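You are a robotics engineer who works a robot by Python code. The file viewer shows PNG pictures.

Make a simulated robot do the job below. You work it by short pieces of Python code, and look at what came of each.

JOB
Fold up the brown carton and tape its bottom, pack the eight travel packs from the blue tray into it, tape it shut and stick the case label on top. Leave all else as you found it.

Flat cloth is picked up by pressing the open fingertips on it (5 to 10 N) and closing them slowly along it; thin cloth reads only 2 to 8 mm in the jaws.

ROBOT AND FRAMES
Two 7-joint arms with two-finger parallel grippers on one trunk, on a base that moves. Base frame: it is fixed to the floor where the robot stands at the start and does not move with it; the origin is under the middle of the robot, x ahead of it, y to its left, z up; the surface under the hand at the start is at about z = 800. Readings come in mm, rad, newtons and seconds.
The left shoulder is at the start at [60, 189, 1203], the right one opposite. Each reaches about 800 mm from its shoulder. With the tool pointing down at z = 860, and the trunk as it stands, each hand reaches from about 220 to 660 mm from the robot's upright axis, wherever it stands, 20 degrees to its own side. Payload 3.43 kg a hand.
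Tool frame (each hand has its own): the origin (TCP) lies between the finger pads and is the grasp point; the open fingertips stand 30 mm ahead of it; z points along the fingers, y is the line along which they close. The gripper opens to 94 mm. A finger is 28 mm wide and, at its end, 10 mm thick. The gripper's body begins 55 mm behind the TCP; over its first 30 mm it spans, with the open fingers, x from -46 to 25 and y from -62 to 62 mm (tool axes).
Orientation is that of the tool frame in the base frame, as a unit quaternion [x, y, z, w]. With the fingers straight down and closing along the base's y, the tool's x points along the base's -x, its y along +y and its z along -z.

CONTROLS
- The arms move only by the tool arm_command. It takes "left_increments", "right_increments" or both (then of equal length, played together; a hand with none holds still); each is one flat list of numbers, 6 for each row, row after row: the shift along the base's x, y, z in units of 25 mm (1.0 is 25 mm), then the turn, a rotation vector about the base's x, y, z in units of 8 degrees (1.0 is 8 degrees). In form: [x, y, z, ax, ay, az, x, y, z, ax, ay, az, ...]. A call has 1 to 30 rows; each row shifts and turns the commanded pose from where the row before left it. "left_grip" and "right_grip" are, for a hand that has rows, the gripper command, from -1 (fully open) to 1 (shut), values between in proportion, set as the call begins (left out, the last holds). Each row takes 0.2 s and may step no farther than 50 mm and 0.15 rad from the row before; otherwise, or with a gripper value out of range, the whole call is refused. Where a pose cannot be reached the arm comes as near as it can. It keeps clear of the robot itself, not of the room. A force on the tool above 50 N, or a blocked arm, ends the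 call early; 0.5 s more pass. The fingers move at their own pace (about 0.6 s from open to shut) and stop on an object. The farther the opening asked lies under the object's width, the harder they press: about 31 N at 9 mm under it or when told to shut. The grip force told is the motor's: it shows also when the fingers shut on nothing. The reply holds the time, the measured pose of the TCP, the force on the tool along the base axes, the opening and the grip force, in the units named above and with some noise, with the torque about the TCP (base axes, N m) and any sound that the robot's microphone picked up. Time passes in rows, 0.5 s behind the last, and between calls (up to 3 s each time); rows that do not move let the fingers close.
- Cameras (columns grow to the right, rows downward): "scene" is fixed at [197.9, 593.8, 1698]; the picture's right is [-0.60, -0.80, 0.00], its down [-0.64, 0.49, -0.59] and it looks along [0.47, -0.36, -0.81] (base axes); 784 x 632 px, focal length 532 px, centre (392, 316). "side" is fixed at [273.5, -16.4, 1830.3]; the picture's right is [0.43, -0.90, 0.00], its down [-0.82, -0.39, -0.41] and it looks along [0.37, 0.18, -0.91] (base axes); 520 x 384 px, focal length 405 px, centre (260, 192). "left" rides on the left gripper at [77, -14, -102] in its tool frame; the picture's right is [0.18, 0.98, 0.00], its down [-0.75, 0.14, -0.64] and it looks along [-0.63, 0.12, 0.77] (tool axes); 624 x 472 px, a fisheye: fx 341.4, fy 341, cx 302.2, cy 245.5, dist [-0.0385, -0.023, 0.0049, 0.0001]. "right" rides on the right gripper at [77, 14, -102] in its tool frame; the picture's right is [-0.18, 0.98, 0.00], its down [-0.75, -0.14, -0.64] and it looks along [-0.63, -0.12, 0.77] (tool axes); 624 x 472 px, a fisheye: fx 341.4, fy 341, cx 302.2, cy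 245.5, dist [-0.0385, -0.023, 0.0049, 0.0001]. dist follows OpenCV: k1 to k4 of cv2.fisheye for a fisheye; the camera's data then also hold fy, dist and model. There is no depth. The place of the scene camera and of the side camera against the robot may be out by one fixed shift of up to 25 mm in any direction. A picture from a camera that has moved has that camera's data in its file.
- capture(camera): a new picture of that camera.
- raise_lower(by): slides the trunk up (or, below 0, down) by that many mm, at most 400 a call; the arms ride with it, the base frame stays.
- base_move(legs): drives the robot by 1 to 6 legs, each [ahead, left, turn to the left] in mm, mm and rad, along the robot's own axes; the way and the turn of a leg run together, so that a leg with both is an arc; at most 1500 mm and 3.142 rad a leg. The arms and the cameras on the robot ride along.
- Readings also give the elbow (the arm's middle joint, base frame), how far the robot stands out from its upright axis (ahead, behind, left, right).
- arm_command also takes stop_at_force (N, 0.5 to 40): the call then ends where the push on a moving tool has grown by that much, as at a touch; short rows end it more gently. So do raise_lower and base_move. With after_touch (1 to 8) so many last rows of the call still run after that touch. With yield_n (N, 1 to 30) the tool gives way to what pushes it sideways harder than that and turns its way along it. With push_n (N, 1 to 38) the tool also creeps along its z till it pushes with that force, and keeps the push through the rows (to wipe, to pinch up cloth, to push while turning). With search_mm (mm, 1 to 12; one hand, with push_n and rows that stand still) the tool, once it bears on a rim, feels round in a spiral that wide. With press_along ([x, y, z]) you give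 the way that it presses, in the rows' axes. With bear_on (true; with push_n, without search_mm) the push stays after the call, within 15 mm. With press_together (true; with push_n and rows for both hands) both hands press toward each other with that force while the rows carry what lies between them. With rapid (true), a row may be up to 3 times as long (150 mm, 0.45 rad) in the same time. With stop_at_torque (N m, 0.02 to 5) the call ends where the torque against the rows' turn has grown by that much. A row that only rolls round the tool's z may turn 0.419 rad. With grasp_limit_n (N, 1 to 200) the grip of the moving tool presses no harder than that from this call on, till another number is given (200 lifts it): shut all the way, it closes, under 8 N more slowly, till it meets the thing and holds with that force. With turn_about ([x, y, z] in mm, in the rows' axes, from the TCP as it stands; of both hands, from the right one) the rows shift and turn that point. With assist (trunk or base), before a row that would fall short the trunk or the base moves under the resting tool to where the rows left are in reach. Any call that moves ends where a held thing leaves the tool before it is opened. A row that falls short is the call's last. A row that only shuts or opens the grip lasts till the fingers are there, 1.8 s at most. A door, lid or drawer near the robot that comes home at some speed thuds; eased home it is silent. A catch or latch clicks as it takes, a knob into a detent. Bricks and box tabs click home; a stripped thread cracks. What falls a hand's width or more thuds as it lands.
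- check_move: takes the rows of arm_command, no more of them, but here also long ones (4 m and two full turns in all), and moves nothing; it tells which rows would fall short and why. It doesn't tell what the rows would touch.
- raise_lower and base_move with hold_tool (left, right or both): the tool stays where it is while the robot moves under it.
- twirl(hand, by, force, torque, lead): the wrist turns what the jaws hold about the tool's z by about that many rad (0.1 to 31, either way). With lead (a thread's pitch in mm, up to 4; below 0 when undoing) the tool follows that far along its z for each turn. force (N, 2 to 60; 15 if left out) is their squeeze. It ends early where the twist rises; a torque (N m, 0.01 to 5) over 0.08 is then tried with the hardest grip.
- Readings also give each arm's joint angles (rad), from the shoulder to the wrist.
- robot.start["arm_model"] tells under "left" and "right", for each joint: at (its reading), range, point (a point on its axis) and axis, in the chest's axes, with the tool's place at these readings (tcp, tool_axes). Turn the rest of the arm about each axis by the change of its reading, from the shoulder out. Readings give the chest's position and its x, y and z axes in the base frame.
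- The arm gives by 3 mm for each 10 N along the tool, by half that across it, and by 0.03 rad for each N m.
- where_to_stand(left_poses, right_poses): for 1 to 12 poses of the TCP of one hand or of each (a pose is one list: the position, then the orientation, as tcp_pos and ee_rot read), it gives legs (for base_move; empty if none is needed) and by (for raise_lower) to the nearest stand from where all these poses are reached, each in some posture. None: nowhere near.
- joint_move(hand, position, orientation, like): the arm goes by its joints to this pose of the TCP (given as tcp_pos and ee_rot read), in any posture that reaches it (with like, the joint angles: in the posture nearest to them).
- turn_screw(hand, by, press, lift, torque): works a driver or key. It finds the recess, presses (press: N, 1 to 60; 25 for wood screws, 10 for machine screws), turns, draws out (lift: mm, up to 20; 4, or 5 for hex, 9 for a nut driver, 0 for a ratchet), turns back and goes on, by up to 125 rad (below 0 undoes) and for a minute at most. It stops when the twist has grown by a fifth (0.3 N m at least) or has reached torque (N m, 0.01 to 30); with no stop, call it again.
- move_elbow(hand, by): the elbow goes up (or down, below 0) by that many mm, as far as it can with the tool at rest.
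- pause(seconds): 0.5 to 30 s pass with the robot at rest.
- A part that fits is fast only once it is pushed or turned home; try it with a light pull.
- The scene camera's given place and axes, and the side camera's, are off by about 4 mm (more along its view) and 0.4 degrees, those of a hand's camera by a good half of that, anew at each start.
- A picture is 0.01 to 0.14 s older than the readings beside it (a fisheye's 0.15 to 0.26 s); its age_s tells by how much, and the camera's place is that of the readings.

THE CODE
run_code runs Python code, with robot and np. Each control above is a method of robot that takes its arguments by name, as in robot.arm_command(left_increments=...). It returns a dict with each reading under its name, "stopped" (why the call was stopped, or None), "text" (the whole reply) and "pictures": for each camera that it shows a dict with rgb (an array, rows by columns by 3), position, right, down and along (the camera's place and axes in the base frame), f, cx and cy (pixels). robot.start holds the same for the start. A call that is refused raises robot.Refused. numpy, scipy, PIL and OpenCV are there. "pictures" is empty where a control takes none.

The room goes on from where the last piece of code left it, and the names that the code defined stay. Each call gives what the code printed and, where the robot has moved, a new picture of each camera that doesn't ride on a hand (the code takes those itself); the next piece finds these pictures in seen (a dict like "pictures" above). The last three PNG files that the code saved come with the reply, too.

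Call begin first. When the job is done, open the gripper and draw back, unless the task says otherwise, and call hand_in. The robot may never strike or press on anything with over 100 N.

Request:
begin()

```text
The code runs in /workdir/runs/start0.
time: 0.0
left_tcp_pos: [271.5, 478.0, 1063.2]
left_ee_rot: [0.0, 1.0, -0.001, -0.001]
left_contact_force: [0.6, 0.1, 0.4]
left_torque: [-0.01, 0.01, 0.0]
left_width: 94.2
left_grasp_force: 0.0
left_joint angles: [0.941, 0.34, 0.243, 1.925, 0.0, 0.634, -0.941]
left_elbow: [161.3, 324.7, 1464.1]
right_tcp_pos: [340.0, -77.3, 1036.7]
right_ee_rot: [0.0, 1.0, -0.001, 0.0]
right_contact_force: [0.3, -0.1, 0.0]
right_torque: [0.01, -0.01, 0.01]
right_width: 93.9
right_grasp_force: 0.0
right_joint angles: [-0.374, 0.201, 0.403, 2.08, 0.0, 0.459, 0.374]
right_elbow: [197.8, -134.3, 1471.1]
trunk travel left (down, up): [-775.0, 215.0]
robot x, y, heading: [0.5, -0.4, -0.0]
stands out: [393.0, 230.0, 541.0, 272.0]
chest position: [1.2, 1.0, 1202.2]
chest axes: [[1.0, 0.0, -0.0009], [0.0, 1.0, -0.0011], [0.0009, 0.0011, 1.0]]
at 0 s; pictures: scene, side
```

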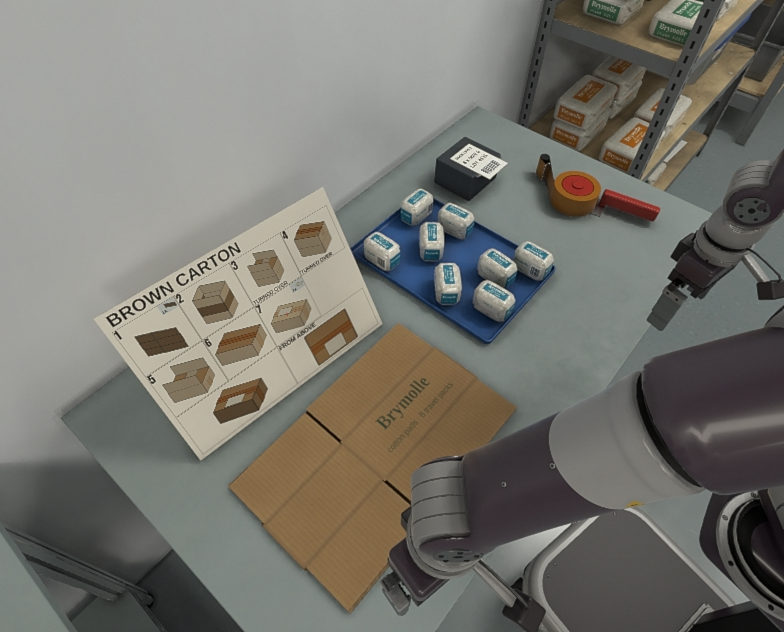

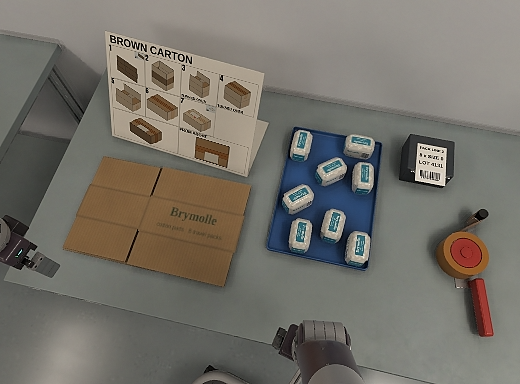

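```python
import numpy as np, cv2
from PIL import Image
from scipy.spatial.transform import Rotation as Rot
print(robot.start.keys())
print(robot.start['arm_model'])
P=robot.start['pictures']
for k in P: print(k, {a:(b if a!='rgb' else b.shape) for a,b in P[k].items()})
def save(img,name,s=1,box=None):
    im=Image.fromarray(img)
    if box: im=im.crop(box)
    if s!=1: im=im.resize((int(im.width*s),int(im.height*s)),Image.LANCZOS)
    im.save(name)
save(P['scene']['rgb'],'a.png',4,(80,170,400,480))
l=robot.capture(camera='left'); r=robot.capture(camera='right')
print(l.keys())
print({a:(b if a!='rgb' else b.shape) for a,b in l['pictures']['left'].items()})
save(l['pictures']['left']['rgb'],'l.png'); save(r['pictures']['right']['rgb'],'r.png')
```

```text
dict_keys(['stopped', 'text', 'time', 'left_tcp_pos', 'left_ee_rot', 'left_contact_force', 'left_torque', 'left_width', 'left_grasp_force', 'left_joint angles', 'left_elbow', 'right_tcp_pos', 'right_ee_rot', 'right_contact_force', 'right_torque', 'right_width', 'right_grasp_force', 'right_joint angles', 'right_elbow', 'trunk travel left (down, up)', 'robot x, y, heading', 'stands out', 'chest position', 'chest axes', 'pictures', 'arm_model'])
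{'left': {'at': [0.94143, 0.33964, 0.24225, 1.92562, 0.0, 0.63408, -0.94143], 'range': [[-2.25147, 2.25147], [-0.31416, 2.70526], [-0.45379, 1.65806], [0.03491, 2.56563], [-2.86234, 2.86234], [-2.00713, 0.95993], [-3.00197, 3.00197]], 'point': [[59.0, 187.6, -99.3], [58.9, 187.5, 0.7], [89.9, 230.0, 150.4], [158.2, 323.9, 264.2], [204.9, 388.0, 215.1], [269.2, 476.2, 67.1], [269.2, 476.3, -2.9]], 'axis': [[-0.0009, -0.0011, 1.0], [-0.8084, 0.5887, -0.0001], [-0.8084, 0.5887, -0.0001], [-0.8084, 0.5887, -0.0001], [-0.3495, -0.4798, 0.8047], [-0.8084, 0.5887, 0.0], [-0.0009, -0.0012, 1.0]], 'slides': [False, False, False, False, False, False, False], 'tcp': [269.4, 476.5, -137.9], 'tool_axes': [[-1.0, 0.0, -0.0009], [0.0, 1.0, 0.0012], [0.0009, 0.0012, -1.0]]}, 'right': {'at': [-0.37385, 0.20001, 0.40247, 2.08043, 0.0, 0.45867, 0.37385], 'range': [[-2.25147, 2.25147], [-0.31416, 2.70526], [-0.45379, 1.65806], [0.03491, 2.56563], [-2.86234, 2.86234], [-2.00713, 0.95993], [-3.00197, 3.00197]], 'point': [[59.0, -190.1, -99.8], [58.9, -190.2, 0.2], [88.1, -178.9, 155.9], [198.4, -135.7, 267.2], [263.0, -110.3, 205.0], [339.0, -80.3, 40.2], [339.1, -80.2, -29.8]], 'axis': [[0.0009, 0.0011, -1.0], [-0.3652, 0.9309, 0.0007], [-0.3652, 0.9309, 0.0007], [-0.3652, 0.9309, 0.0007], [0.413, 0.1628, -0.896], [-0.3653, 0.9309, 0.0007], [0.001, 0.0011, -1.0]], 'slides': [False, False, False, False, False, False, False], 'tcp': [339.2, -80.1, -164.8], 'tool_axes': [[-1.0, 0.0, -0.001], [0.0, 1.0, 0.0011], [0.001, 0.0011, -1.0]]}}
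scene {'position': array([ 197.9,  593.8, 1698. ]), 'right': array([-0.6031, -0.7976,  0.    ]), 'down': array([-0.6447,  0.4875, -0.5888]), 'along': array([ 0.4697, -0.3551, -0.8083]), 'f': 532.3, 'cx': 392.0, 'cy': 316.0, 'age_s': 0.115, 'rgb': (632, 784, 3)}
right {'position': array([ 264.6,  -63.6, 1139.8]), 'right': array([ 1.851e-01,  9.827e-01, -4.000e-04]), 'down': array([ 0.7545, -0.1418,  0.6408]), 'along': array([ 0.6297, -0.1188, -0.7677]), 'f': 341.4, 'cx': 302.2, 'cy': 245.5, 'fy': 341.0, 'dist': array([-0.0385, -0.023 ,  0.0049,  0.0001]), 'model': 'fisheye', 'age_s': 0.184, 'rgb': (472, 624, 3)}
left {'position': array([ 194.6,  463.2, 1164.8]), 'right': array([-0.1851,  0.9827, -0.0013]), 'down': array([0.7536, 0.1427, 0.6417]), 'along': array([ 0.6309,  0.1179, -0.7669]), 'f': 341.4, 'cx': 302.2, 'cy': 245.5, 'fy': 341.0, 'dist': array([-0.0385, -0.023 ,  0.0049,  0.0001]), 'model': 'fisheye', 'age_s': 0.216, 'rgb': (472, 624, 3)}
side {'position': array([ 273.5,  -16.4, 1830.3]), 'right': array([ 0.4267, -0.9044,  0.    ]), 'down': array([-0.8238, -0.3887, -0.4125]), 'along': array([ 0.3731,  0.176 , -0.9109]), 'f': 404.6, 'cx': 260.0, 'cy': 192.0, 'age_s': 0.069, 'rgb': (384, 520, 3)}
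dict_keys(['stopped', 'text', 'taken', 'pictures'])
{'position': array([ 194.6,  463.2, 1164.8]), 'right': array([-0.1851,  0.9827, -0.0013]), 'down': array([0.7536, 0.1427, 0.6417]), 'along': array([ 0.6309,  0.1179, -0.7669]), 'f': 341.4, 'cx': 302.2, 'cy': 245.5, 'fy': 341.0, 'dist': array([-0.0385, -0.023 ,  0.0049,  0.0001]), 'model': 'fisheye', 'age_s': 0.216, 'rgb': (472, 624, 3)}
at 0 s; pictures: a.png, l.png, r.png
```

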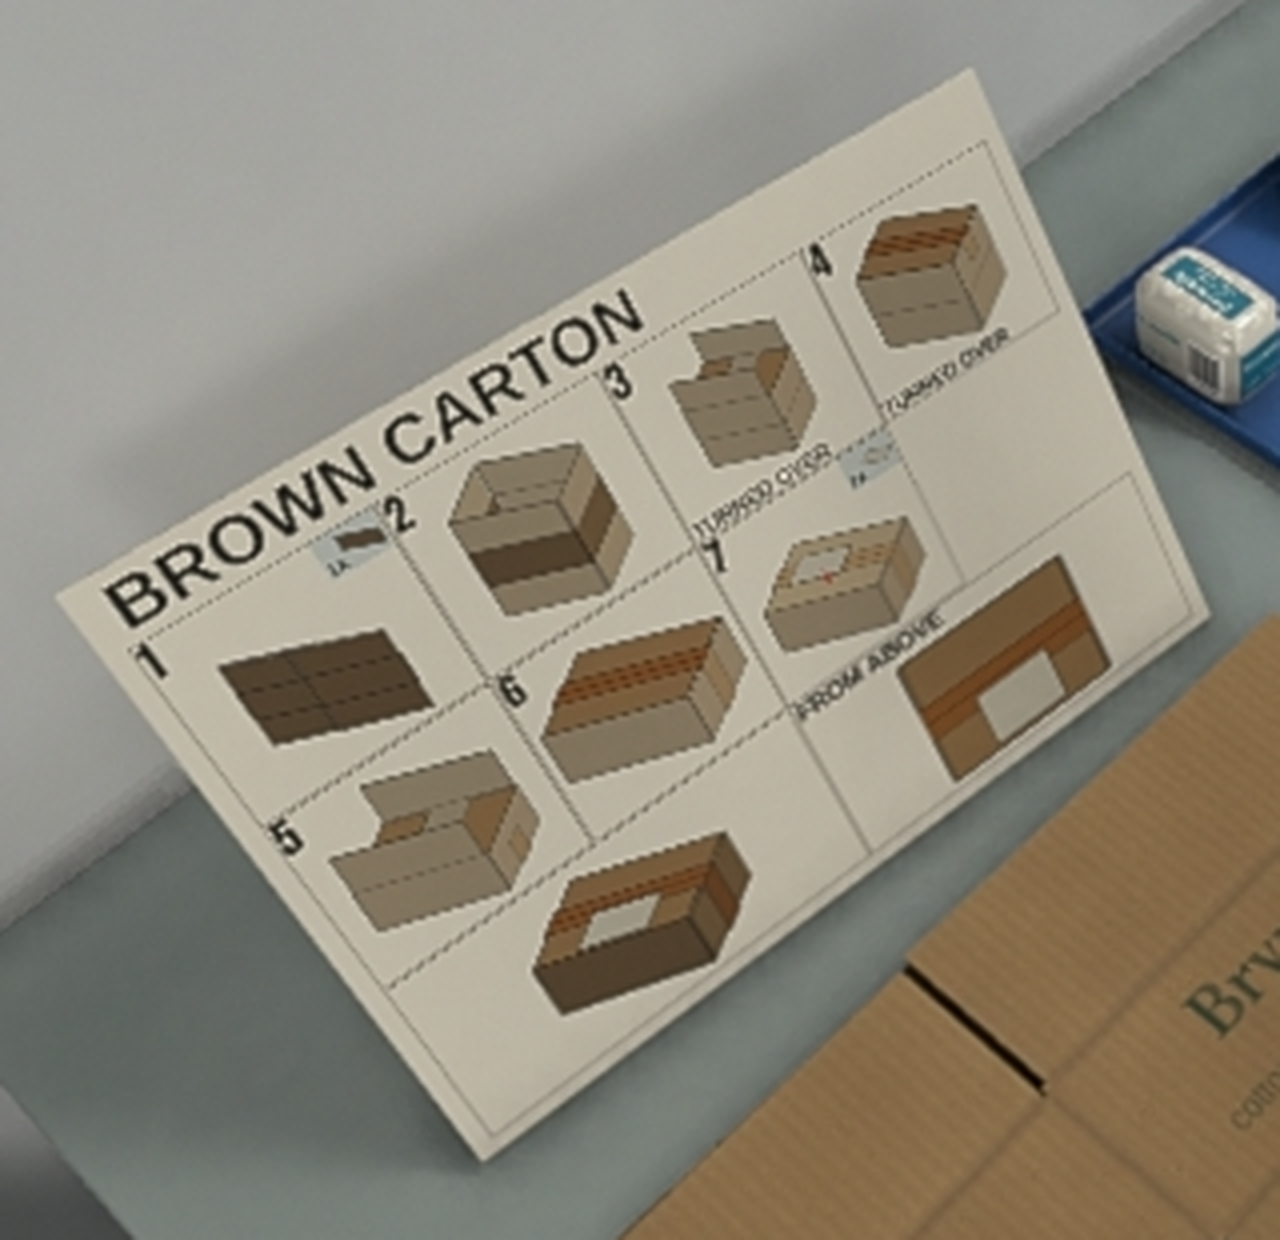

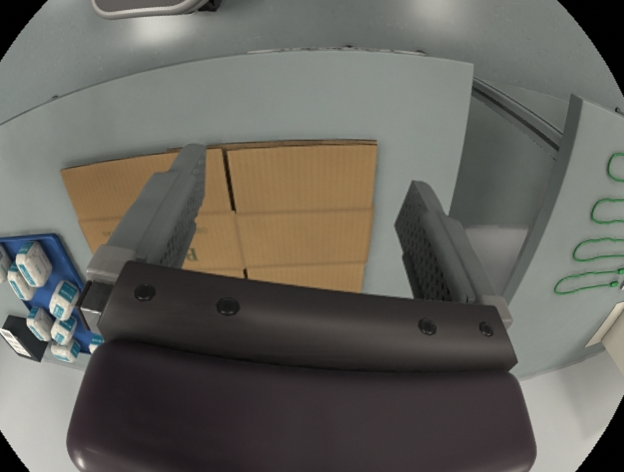

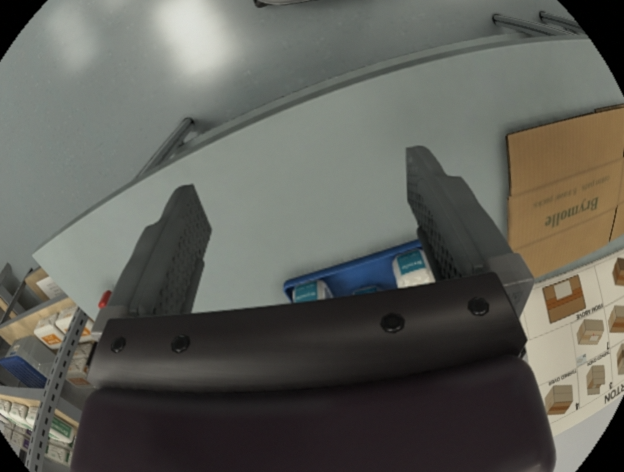

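```python
np.set_printoptions(precision=1,suppress=True,linewidth=150)
def ray(c,u,v):
    if 'dist' in c:
        x=(u-c['cx'])/c['f']; y=(v-c['cy'])/c['fy']
        td=np.hypot(x,y); k=c['dist']; t=td
        for i in range(30):
            f=t*(1+k[0]*t**2+k[1]*t**4+k[2]*t**6+k[3]*t**8)-td
            df=1+3*k[0]*t**2+5*k[1]*t**4+7*k[2]*t**6+9*k[3]*t**8
            t-=f/df
        s=np.sin(t)/td if td>1e-9 else 1
        d=x*s*c['right']+y*s*c['down']+np.cos(t)*c['along']
    else:
        d=(u-c['cx'])/c['f']*c['right']+(v-c['cy'])/c['f']*c['down']+c['along']
    return np.array(c['position'],float),d/np.linalg.norm(d)
def onz(c,u,v,z):
    o,d=ray(c,u,v); return o+d*(z-o[2])/d[2]
def onplane(c,u,v,p0,n):
    o,d=ray(c,u,v); n=np.array(n,float); return o+d*((np.array(p0)-o)@n)/(d@n)
def proj(c,p):
    q=np.asarray(p,float)-c['position']; x,y,z=q@c['right'],q@c['down'],q@c['along']
    if 'dist' in c:
        r=np.hypot(x,y); t=np.arctan2(r,z); k=c['dist']
        td=t*(1+k[0]*t**2+k[1]*t**4+k[2]*t**6+k[3]*t**8)
        s=td/np.maximum(r,1e-9)
        return np.stack([c['cx']+c['f']*x*s,c['cy']+c['fy']*y*s],-1)
    return np.stack([c['cx']+c['f']*x/z,c['cy']+c['f']*y/z],-1)
def tri(*obs):
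    A=np.zeros((3,3));b=np.zeros(3);R=[]
    for c,u,v in obs:
        o,d=ray(c,u,v);M=np.eye(3)-np.outer(d,d);A+=M;b+=M@o;R.append((o,M))
    p=np.linalg.solve(A,b)
    return p,np.array([np.linalg.norm(M@(p-o)) for o,M in R])
sc=P['scene'];sd=P['side']
for n,a,b in [('far right',(400,323),(251,184)),('near right',(517,410),(223,287)),('near left',(350,612),(63,247)),('far left',(229,487),(102,157)),('card TL',(94,319),(106,31)),('card TR',(323,187),(265,71)),('card BL',(201,460),(113,138)),('card BR',(383,324),(248,177)),('roll',(577,185),(465,252)),('handle end',(657,214),(486,334)),('roller',(544,158),(483,213))]:
    print(n,tri((sc,*a),(sd,*b)),onz(sc,*a,800),onz(sd,*b,800))
for uv in [(62,414),(478,105),(640,345),(715,215),(445,632)]: print('table',onz(sc,*uv,800))
for uv in [(0,281),(195,326),(400,374)]: print('table',onz(sd,*uv,800))
save(sc['rgb'],'a.png',4,(410,120,690,260))
save(sd['rgb'],'b.png',4,(260,110,520,350))
save(sd['rgb'],'c.png',4,(40,20,300,300))
```

```text
far right (array([688.7, 208.4, 826.2]), array([6.9, 6.9])) [695.5 196.9 800. ] [707.1 216.2 800. ]
near right (array([410.5, 151.7, 813.6]), array([4.9, 4.9])) [408.8 144.6 800. ] [417.3 154.8 800. ]
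near left (array([326. , 577.8, 809.2]), array([3.9, 3.9])) [323.4 577.1 800. ] [330.3 584.  800. ]
far left (array([593.8, 634.4, 817.5]), array([1., 1.])) [600.6 635.  800. ] [600.4 646.1 800. ]
card TL (array([ 817.9,  666.6, 1073.5]), array([1.1, 1.1])) [1087.1  698.   800. ] [1016.5  914.8  800. ]
card TR (array([ 861.6,  248.9, 1079.1]), array([6.3, 6.3])) [1147.9   94.8  800. ] [1090.8  351.3  800. ]
card BL (array([668.5, 651.5, 804.4]), array([1.8, 1.8])) [672.8 652.2 800. ] [668.4 653.5 800. ]
card BR (array([714.7, 230.1, 808.8]), array([4.5, 4.5])) [714.6 226.4 800. ] [723.3 233.5 800. ]
roll (array([ 732. , -355. ,  862.6]), array([5.9, 5.9])) [ 764.7 -424.5  800. ] [ 768.6 -376.6  800. ]
handle end (array([ 569.1, -455.2,  836.1]), array([7.7, 7.7])) [ 576.2 -498.   800. ] [ 588.1 -470.8  800. ]
roller (array([ 855.4, -374.1,  857.4]), array([7.2, 7.2])) [ 890.8 -437.5  800. ] [ 898.5 -395.1  800. ]
table [908.  818.3 800. ]
table [1178.5 -464.   800. ]
table [ 362.  -154.4  800. ]
table [ 489.3 -607.2  800. ]
table [218.8 481.3 800. ]
table [188.8 674.5 800. ]
table [304.7 173.  800. ]
table [ 414.6 -309.4  800. ]
at 0 s; pictures: a.png, b.png, c.png
```

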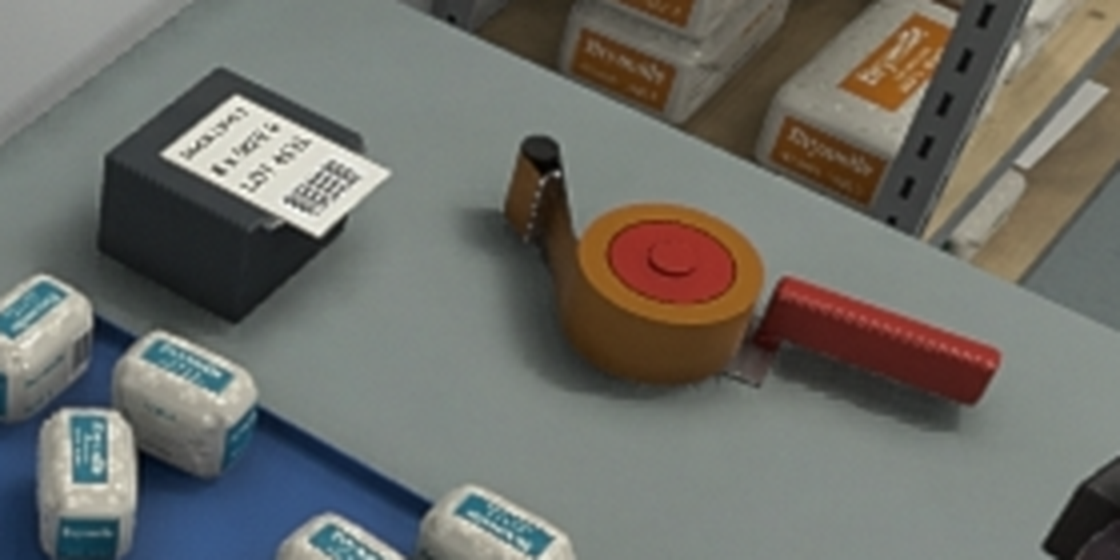

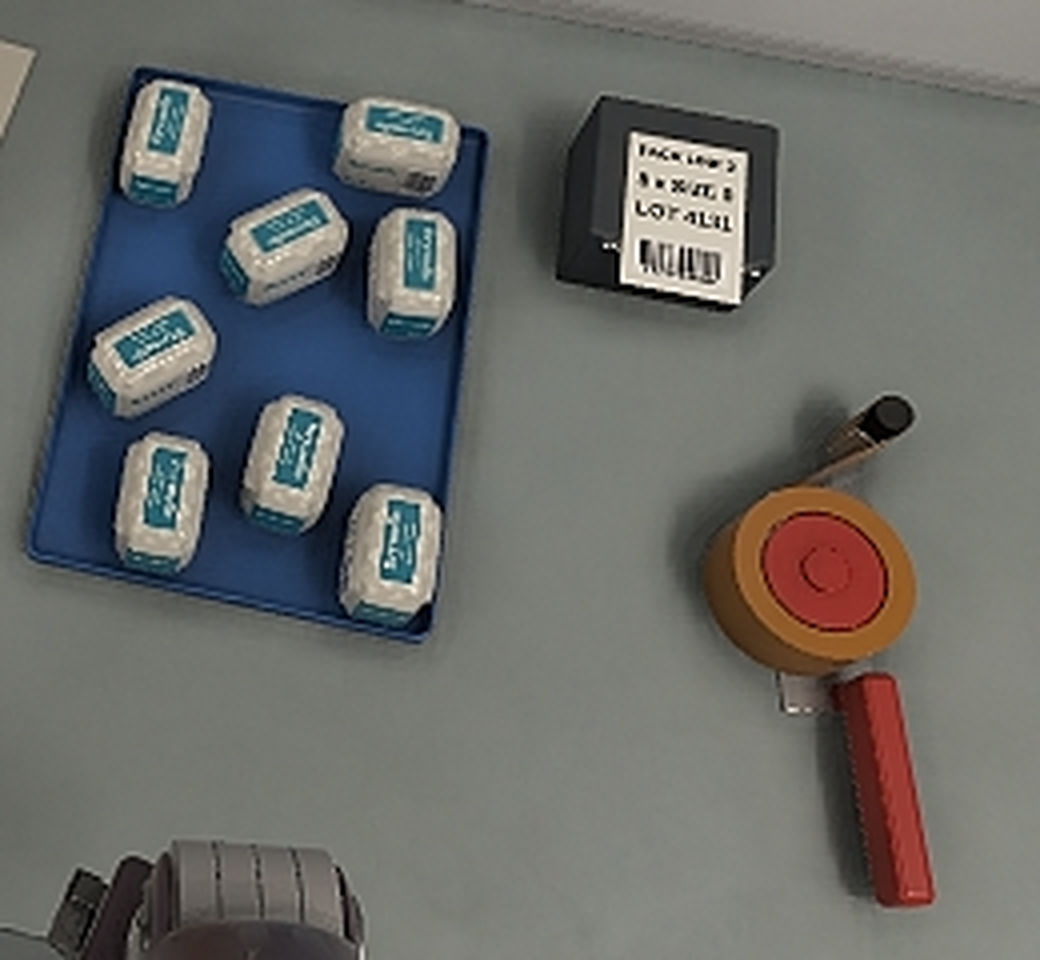

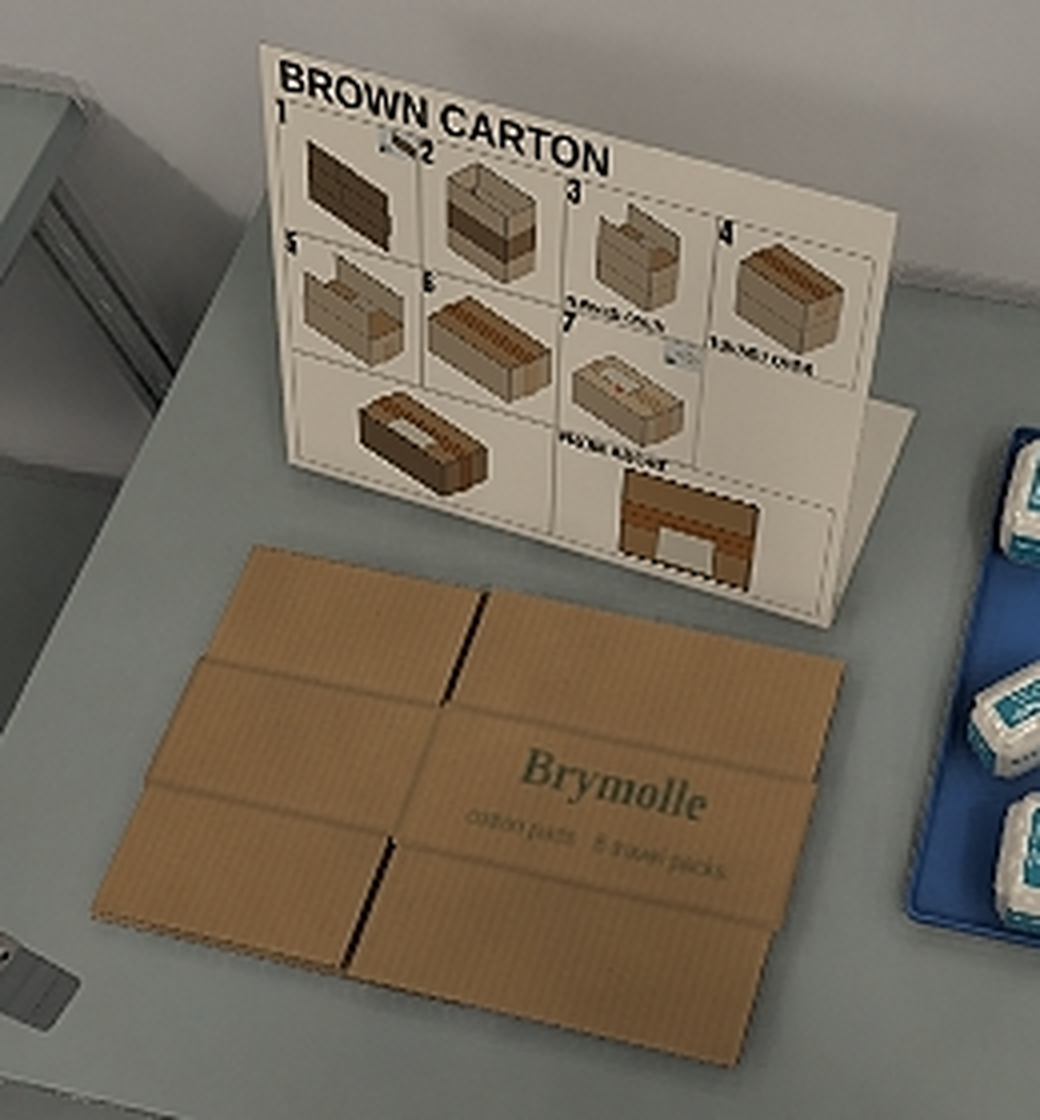

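```python
src='''
import numpy as np, cv2
from PIL import Image, ImageDraw
from scipy.spatial.transform import Rotation as Rot, Slerp
S={'last':robot.start}
CMD={}
def upd(r):
    if 'left_tcp_pos' in r: S['last']=r
    return r
def meas(h):
    r=S['last']; return np.array(r[h+'_tcp_pos'],float),Rot.from_quat(r[h+'_ee_rot'])
def sync(h=None):
    for k in ([h] if h else ['left','right']): CMD[k]=meas(k)
sync()
def ori(z,y=None,x=None):
    z=np.array(z,float);z/=np.linalg.norm(z)
    if y is not None:
        y=np.array(y,float);y-=z*(y@z);y/=np.linalg.norm(y);x=np.cross(y,z)
    else:
        x=np.array(x,float);x-=z*(x@z);x/=np.linalg.norm(x);y=np.cross(z,x)
    return Rot.from_matrix(np.column_stack([x,y,z]))
def f1(a,n=1): return '['+', '.join(('%.'+str(n)+'f')%x for x in np.ravel(a))+']'
def st(hs=('left','right'),j=False):
    r=S['last']
    if isinstance(hs,str): hs=[hs]
    for h in hs:
        p,R=meas(h); cp,cR=CMD[h]
        print(h[0].upper(),'p',f1(p),'err',f1(p-cp),'%.1fdeg'%np.degrees((R*cR.inv()).magnitude()),'F',f1(r[h+'_contact_force']),'T',f1(r[h+'_torque'],2),'w',r[h+'_width'],'g',r[h+'_grasp_force'], ('q '+f1(r[h+'_joint angles'],2)) if j else '')
def extra(r):
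    known=('time:','left_','right_','trunk travel','robot x','stands out','chest ')
    t=[l for l in r['text'].split('\\n') if not l.startswith(known) and not l.startswith('at ')]
    if t: print('  >>',' | '.join(t))
def rowsof(start,poses):
    p0,R0=start;out=[]
    for p,R in poses:
        out+=list((np.array(p)-p0)/25)+list((R*R0.inv()).as_rotvec()/np.radians(8))
        p0,R0=np.array(p),R
    return [float(x) for x in out]
def nrows(a,b,v,w): 
    return max(1,int(np.ceil(np.linalg.norm(np.array(b[0])-a[0])/v-1e-6)),int(np.ceil((b[1]*a[1].inv()).magnitude()/w-1e-6)))
def interp(a,b,n,ease=False):
    rv=(b[1]*a[1].inv()).as_rotvec();out=[]
    for i in range(1,n+1):
        t=i/n
        if ease: t=0.5*t+0.5*(0.5-0.5*np.cos(np.pi*t))
        out.append((a[0]+(np.array(b[0])-a[0])*t,Rot.from_rotvec(rv*t)*a[1]))
    return out
def play(L=None,R=None,lg=None,rg=None,quiet=False,**kw):
    n=max(len(L or []),len(R or []));i=0;r=None
    D={}
    if L: D['left']=L+[L[-1]]*(n-len(L))
    if R: D['right']=R+[R[-1]]*(n-len(R))
    while i<n:
        a=dict(kw)
        for h in D: a[h+'_increments']=rowsof(CMD[h],D[h][i:i+30])
        if i==0:
            if lg is not None: a['left_grip']=float(lg)
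            if rg is not None: a['right_grip']=float(rg)
        r=upd(robot.arm_command(**a))
        if not quiet: extra(r)
        for h in D: CMD[h]=D[h][min(i+30,n)-1]
        if r['stopped'] or 'push_n' in kw or 'yield_n' in kw:
            for h in D: sync(h)
            if r['stopped']:
                if not quiet: print('  STOPPED:',r['stopped'])
                break
        i+=30
    return r
def tgt(h,p=None,R=None,d=None):
    p=CMD[h][0] if p is None else np.array(p,float)
    if d is not None: p=p+np.array(d,float)
    return (p,CMD[h][1] if R is None else R)
def go(h,p=None,R=None,d=None,v=30,w=0.11,g=None,hold=0,**kw):
    b=tgt(h,p,R,d);a=CMD[h];n=nrows(a,b,v,w)
    ps=interp(a,b,n,ease=(n>3 and 'stop_at_force' not in kw))+[b]*hold
    return play(L=ps,lg=g,**kw) if h=='left' else play(R=ps,rg=g,**kw)
def go2(l,r,v=30,w=0.11,lg=None,rg=None,hold=0,**kw):
    n=max(nrows(CMD['left'],l,v,w),nrows(CMD['right'],r,v,w))
    e=(n>3 and 'stop_at_force' not in kw)
    return play(L=interp(CMD['left'],l,n,e)+[l]*hold,R=interp(CMD['right'],r,n,e)+[r]*hold,lg=lg,rg=rg,**kw)
def path(h,ws,v=30,w=0.11,g=None,hold=0,**kw):
    a=CMD[h];ps=[]
    for b in ws:
        b=(np.array(b[0],float),b[1]);ps+=interp(a,b,nrows(a,b,v,w));a=b
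    ps+=[a]*hold
    return play(L=ps,lg=g,**kw) if h=='left' else play(R=ps,rg=g,**kw)
def gw(w): return float(np.clip(1-2*w/94.,-1,1))
def grip(h,w,**kw): return go(h,g=gw(w),**kw)
def chk(h,ws):
    r=robot.check_move(**{h+'_increments':rowsof(CMD[h],ws)})
    print(r['text']);return r
def jm(h,p,R,like=None):
    a=dict(hand=h,position=[float(x) for x in p],orientation=[float(x) for x in R.as_quat()])
    if like is not None: a['like']=[float(x) for x in like]
    r=upd(robot.joint_move(**a));extra(r)
    m=meas(h)
    CMD[h]=(np.array(p,float),R) if np.linalg.norm(m[0]-p)<3 else m
    return r
def cap(c):
    return robot.capture(camera=c)['pictures'][c]
def wait(t=0.6):
    r=upd(robot.pause(seconds=t));extra(r);return r
def bm(*legs,**kw):
    r=upd(robot.base_move(legs=[[float(x) for x in l] for l in legs],**kw));extra(r);sync();print('base',r['robot x, y, heading']);return r
def rl(by,**kw):
    r=upd(robot.raise_lower(by=float(by),**kw));extra(r);sync();print('chest',r['chest position']);return r
'''
open('helpers.py','w').write(src); exec(src)
st(j=True)
print(robot.start['text'])
D0=ori([0,0,-1],y=[0,1,0])
chk('right',[(np.array([600,-350,1030.]),D0)])
chk('right',[(np.array([680,-350,1000.]),D0)])
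print(robot.where_to_stand(right_poses=[[760,-370,950]+list(D0.as_quat())]))
```

```text
L p [271.5, 478.0, 1063.2] err [0.0, 0.0, 0.0] 0.0deg F [0.6, 0.1, 0.4] T [-0.01, 0.01, 0.00] w 94.2 g 0.0 q [0.94, 0.34, 0.24, 1.93, 0.00, 0.63, -0.94]
R p [340.0, -77.3, 1036.7] err [0.0, 0.0, 0.0] 0.0deg F [0.3, -0.1, 0.0] T [0.01, -0.01, 0.01] w 93.9 g 0.0 q [-0.37, 0.20, 0.40, 2.08, 0.00, 0.46, 0.37]
time: 0.0
left_tcp_pos: [271.5, 478.0, 1063.2]
left_ee_rot: [0.0, 1.0, -0.001, -0.001]
left_contact_force: [0.6, 0.1, 0.4]
left_torque: [-0.01, 0.01, 0.0]
left_width: 94.2
left_grasp_force: 0.0
left_joint angles: [0.941, 0.34, 0.243, 1.925, 0.0, 0.634, -0.941]
left_elbow: [161.3, 324.7, 1464.1]
right_tcp_pos: [340.0, -77.3, 1036.7]
right_ee_rot: [0.0, 1.0, -0.001, 0.0]
right_contact_force: [0.3, -0.1, 0.0]
right_torque: [0.01, -0.01, 0.01]
right_width: 93.9
right_grasp_force: 0.0
right_joint angles: [-0.374, 0.201, 0.403, 2.08, 0.0, 0.459, 0.374]
right_elbow: [197.8, -134.3, 1471.1]
trunk travel left (down, up): [-775.0, 215.0]
robot x, y, heading: [0.5, -0.4, -0.0]
stands out: [393.0, 230.0, 541.0, 272.0]
chest position: [1.2, 1.0, 1202.2]
chest axes: [[1.0, 0.0, -0.0009], [0.0, 1.0, -0.0011], [0.0009, 0.0011, 1.0]]
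right hand would fall short: row 1 (row 1: joint 6 at its end (1 is at the shoulder); short by 52.0 mm and 0.0 rad; no clear posture reaches the last pose from here; it does with the base 100.0 mm ahead and 0.0 to the left; it does with the tool turned by [0.192, -0.192, 0.0] rad about the base axes; with assist the robot looks for a place from which the rows are in reach)
right hand would fall short: row 1 (row 1: joint 6 at its end (1 is at the shoulder); short by 122.0 mm and 0.0 rad; no clear posture reaches the last pose from here; it does with the base 200.0 mm ahead and 0.0 to the left; it does with the tool turned by [0.0, -0.524, 0.0] rad about the base axes; with assist the robot looks for a place from which the rows are in reach)
{'stopped': None, 'text': 'legs: [[225.0, -150.0, 0.0], [0.0, 0.0, 0.262]]\nby: 0.0', 'legs': [[225.0, -150.0, 0.0], [0.0, 0.0, 0.262]], 'by': 0.0, 'pictures': {}}
at 0 s; pictures: scene, side
```

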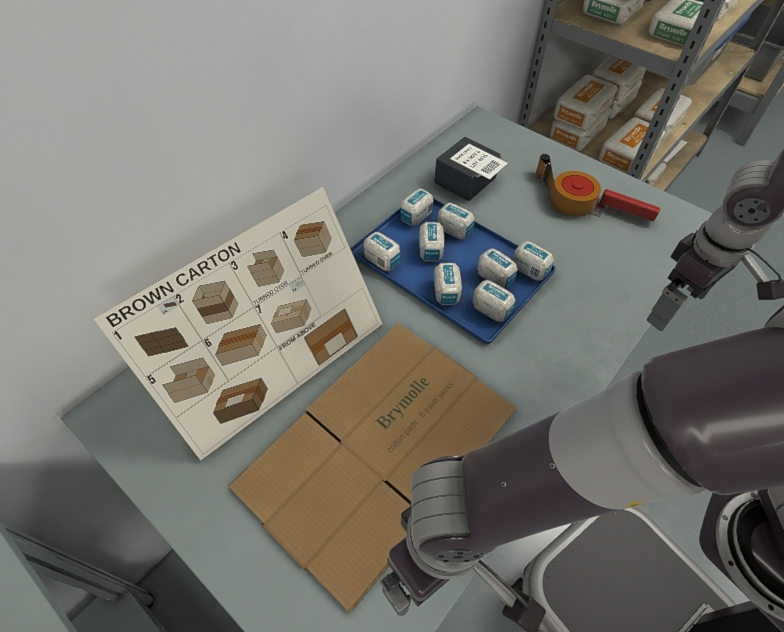

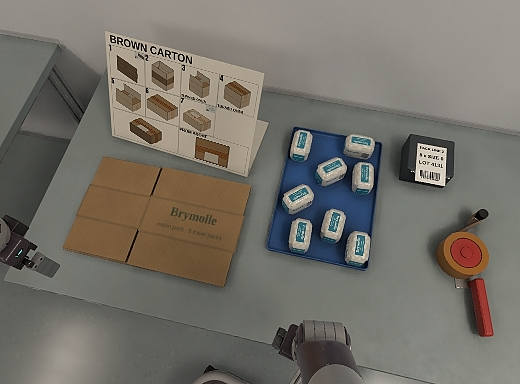

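```python
src2='''
from scipy.optimize import least_squares
AM=robot.start['arm_model']
def chest():
    r=S['last'];return np.array(r['chest position'],float),np.array(r['chest axes'],float).T
def _rm(a,t):
    K=np.array([[0,-a[2],a[1]],[a[2],0,-a[0]],[-a[1],a[0],0]]);return np.eye(3)+np.sin(t)*K+(1-np.cos(t))*K@K
_A={h:(np.array(AM[h]['at']),np.array(AM[h]['point']),np.array([np.array(a)/np.linalg.norm(a) for a in AM[h]['axis']]),np.array(AM[h]['tcp']),np.array(AM[h]['tool_axes']).T,np.array(AM[h]['range'])) for h in AM}
def fk(h,q,ch=None,pts=False):
    at,pt,ax,tcp,ta,rg=_A[h];cp,cR=ch or chest()
    R=cR.copy();t=cp.copy();PP=[]
    for i in range(7):
        PP.append(R@pt[i]+t)
        Ri=_rm(ax[i],q[i]-at[i]);t=t+R@(pt[i]-Ri@pt[i]);R=R@Ri
    p=R@tcp+t
    return (p,R@ta,np.array(PP)) if pts else (p,R@ta)
def qof(h): return np.array(S['last'][h+'_joint angles'])
def ik(h,p,R,q0=None,ch=None,mg=0.03):
    rg=_A[h][5];q0=np.clip(qof(h) if q0 is None else q0,rg[:,0]+mg+1e-4,rg[:,1]-mg-1e-4);M=R.as_matrix();ch=ch or chest()
    def f(q):
        a,B=fk(h,q,ch);return np.r_[a-p,300*Rot.from_matrix(B@M.T).as_rotvec(),0.3*(q-q0)]
    s=least_squares(f,q0,bounds=(rg[:,0]+mg,rg[:,1]-mg),max_nfev=60)
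    return s.x,np.linalg.norm(s.fun[:6])
def iks(h,p,R,ch=None,n=14):
    rg=_A[h][5];rs=np.random.RandomState(0);out=[]
    for i in range(n):
        q,e=ik(h,p,R,rg[:,0]+rs.rand(7)*(rg[:,1]-rg[:,0]),ch)
        if e<2 and not any(np.abs((q-o)[[0,4,5,6]]).max()<0.5 for o in out): out.append(q)
    return out
CAMP={'left':np.array([77,-14,-102.]),'right':np.array([77,14,-102.])}
def lookpose(h,target,view,dist,up=(0,0,-1),ang=22):
    # view direction lies ang deg from tool z toward -x ; 'up' ~ tool x
    v=np.array(view,float);v/=np.linalg.norm(v);R0=ori(v,x=up)
    R=R0*Rot.from_euler('y',ang,degrees=True)
    c=np.array(target,float)-v*dist
    return c-R.apply(CAMP[h]),R
def rect(c,target,fov=50,size=900,up=(0,0,1)):
    a=np.array(target,float)-c['position'];a/=np.linalg.norm(a)
    r=np.cross(a,up);r/=np.linalg.norm(r);d=np.cross(a,r)
    W,H=(size,size) if np.isscalar(size) else size
    f=W/2/np.tan(np.radians(fov/2))
    u,v=np.meshgrid(np.arange(W)-W/2,np.arange(H)-H/2)
    pts=c['position']+a*f+u[...,None]*r+v[...,None]*d
    m=proj(c,pts).astype(np.float32)
    img=cv2.remap(c['rgb'],m[...,0],m[...,1],cv2.INTER_CUBIC)
    return dict(rgb=img,position=c['position'],right=r,down=d,along=a,f=f,cx=W/2,cy=H/2)
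def sv(c,name,s=1,box=None): save(c['rgb'],name,s,box)
'''
open('helpers2.py','w').write(src2); exec(src2)
print(fk('left',qof('left')))
p,R=lookpose('left',[765,450,940],[0.87,0.1,-0.47],320)
print(p,R.as_matrix().round(2).tolist(),ik('left',p,R))
chk('left',[(p,R)])
```

```text
(array([ 270.6,  477.3, 1063.3]), array([[-1.,  0., -0.],
       [-0.,  1., -0.],
       [ 0., -0., -1.]]))
[ 606.9  445.9 1062.2] [[-0.76, -0.11, 0.64], [-0.09, 0.99, 0.07], [-0.64, 0.0, -0.77]] (array([ 0.5,  0.7,  0.4,  1.2,  0.9,  0.3, -1.2]), np.float64(0.0017166792474039459))
every row is in reach
at 0 s; pictures: scene, side
```

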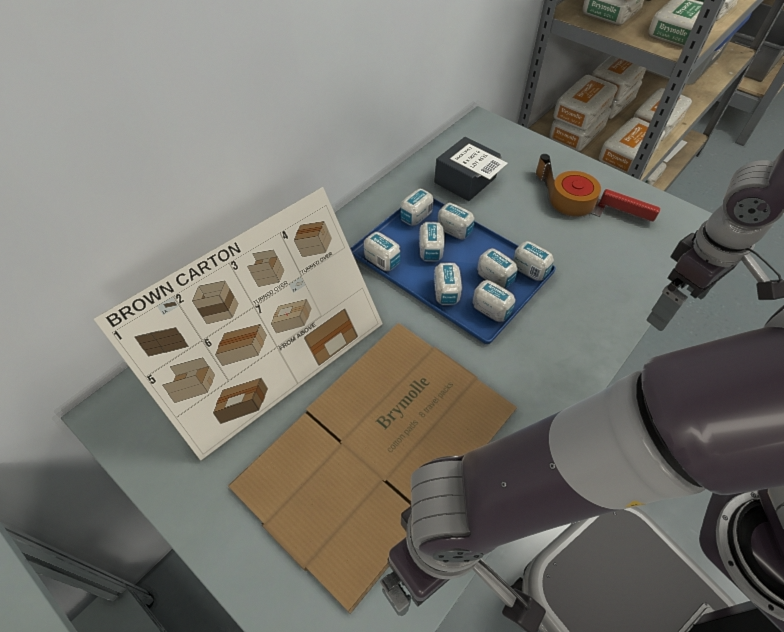

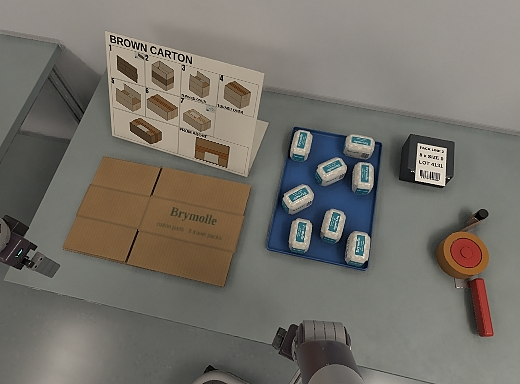

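```python
go('left',p,R);st('left',j=True)
c1=cap('left');sv(c1,'l.png')
sv(rect(c1,[765,450,940],fov=80,size=(1300,900)),'a.png')
```

```text
>> left joints allow a turn about the tool's z of: [2.094, -4.363]
L p [606.3, 446.7, 1063.2] err [-0.6, 0.8, 1.0] 0.2deg F [0.0, 0.2, -0.3] T [0.00, 0.03, 0.00] w 94.2 g 0.0 q [0.53, 0.69, 0.34, 1.28, 0.99, 0.31, -1.29]
at 4 s; pictures: scene, side, l.png, a.png
```

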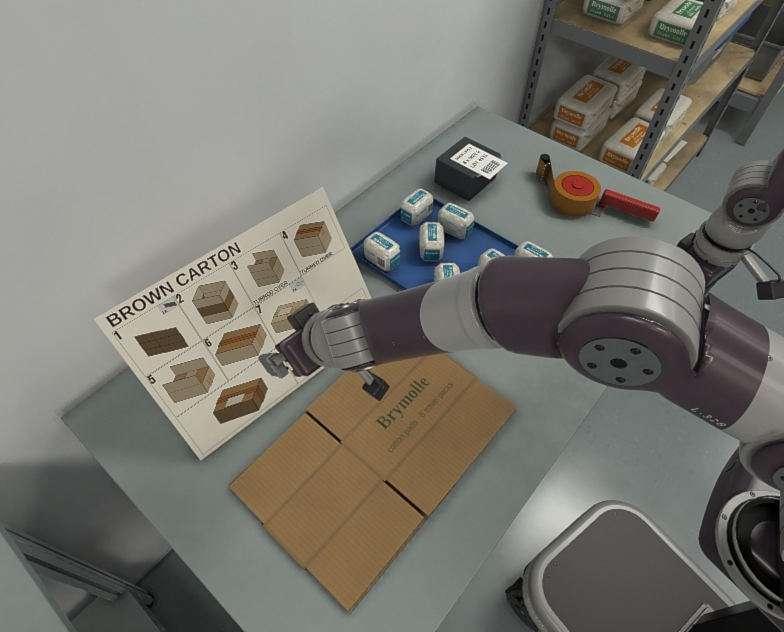

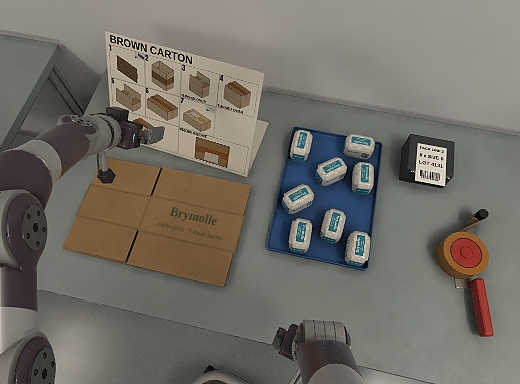

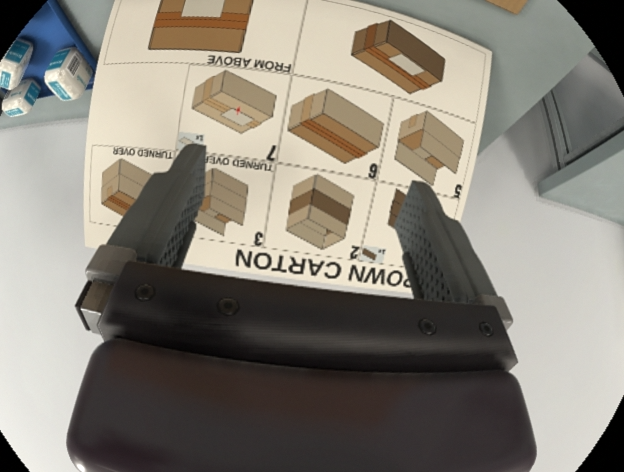

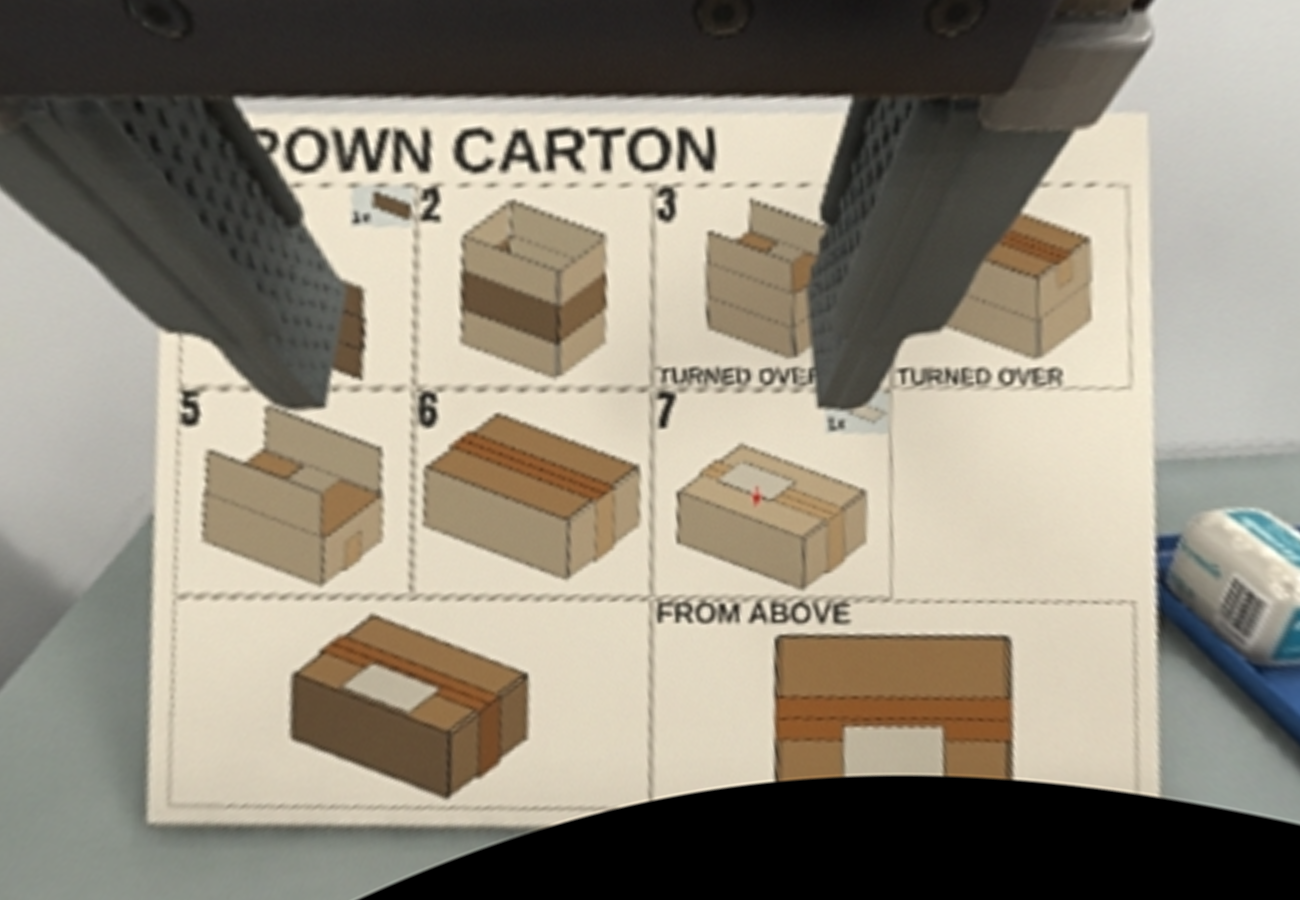

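```python
_extra=extra
def extra(r):
    known=('time:','left_','right_','trunk travel','robot x','stands out','chest ','left joints allow','right joints allow','at ')
    t=[l for l in r['text'].split('\n') if not l.startswith(known)]
    if t: print('  >>',' | '.join(t))
p,R=lookpose('left',[720,400,860],[0.8,0.1,-0.6],250)
print(p);go('left',p,R);st('left',j=True)
c2=cap('left')
sv(rect(c2,[720,420,870],fov=85,size=(1300,800)),'a.png')
go('left',[420,370,1130],ori([0,0,-1],y=[-0.2,0.98,0]))
c3=cap('left');sv(c3,'l.png',2)
st('left',j=True)
```

```text
[637.2 403.8 962.2]
L p [634.6, 404.3, 961.8] err [-2.6, 0.5, -0.4] 0.3deg F [-0.2, -0.4, 0.1] T [0.03, -0.01, -0.03] w 94.2 g 0.1 q [0.41, 1.04, 0.14, 1.20, 0.58, 0.27, -0.80]
L p [419.4, 370.5, 1131.0] err [-0.6, 0.5, 1.0] 0.3deg F [-0.3, -0.9, 1.4] T [-0.01, 0.00, -0.01] w 94.2 g 0.0 q [0.47, 0.41, 0.06, 1.77, -0.00, 0.91, -0.27]
at 7 s; pictures: scene, side, a.png, l.png
```

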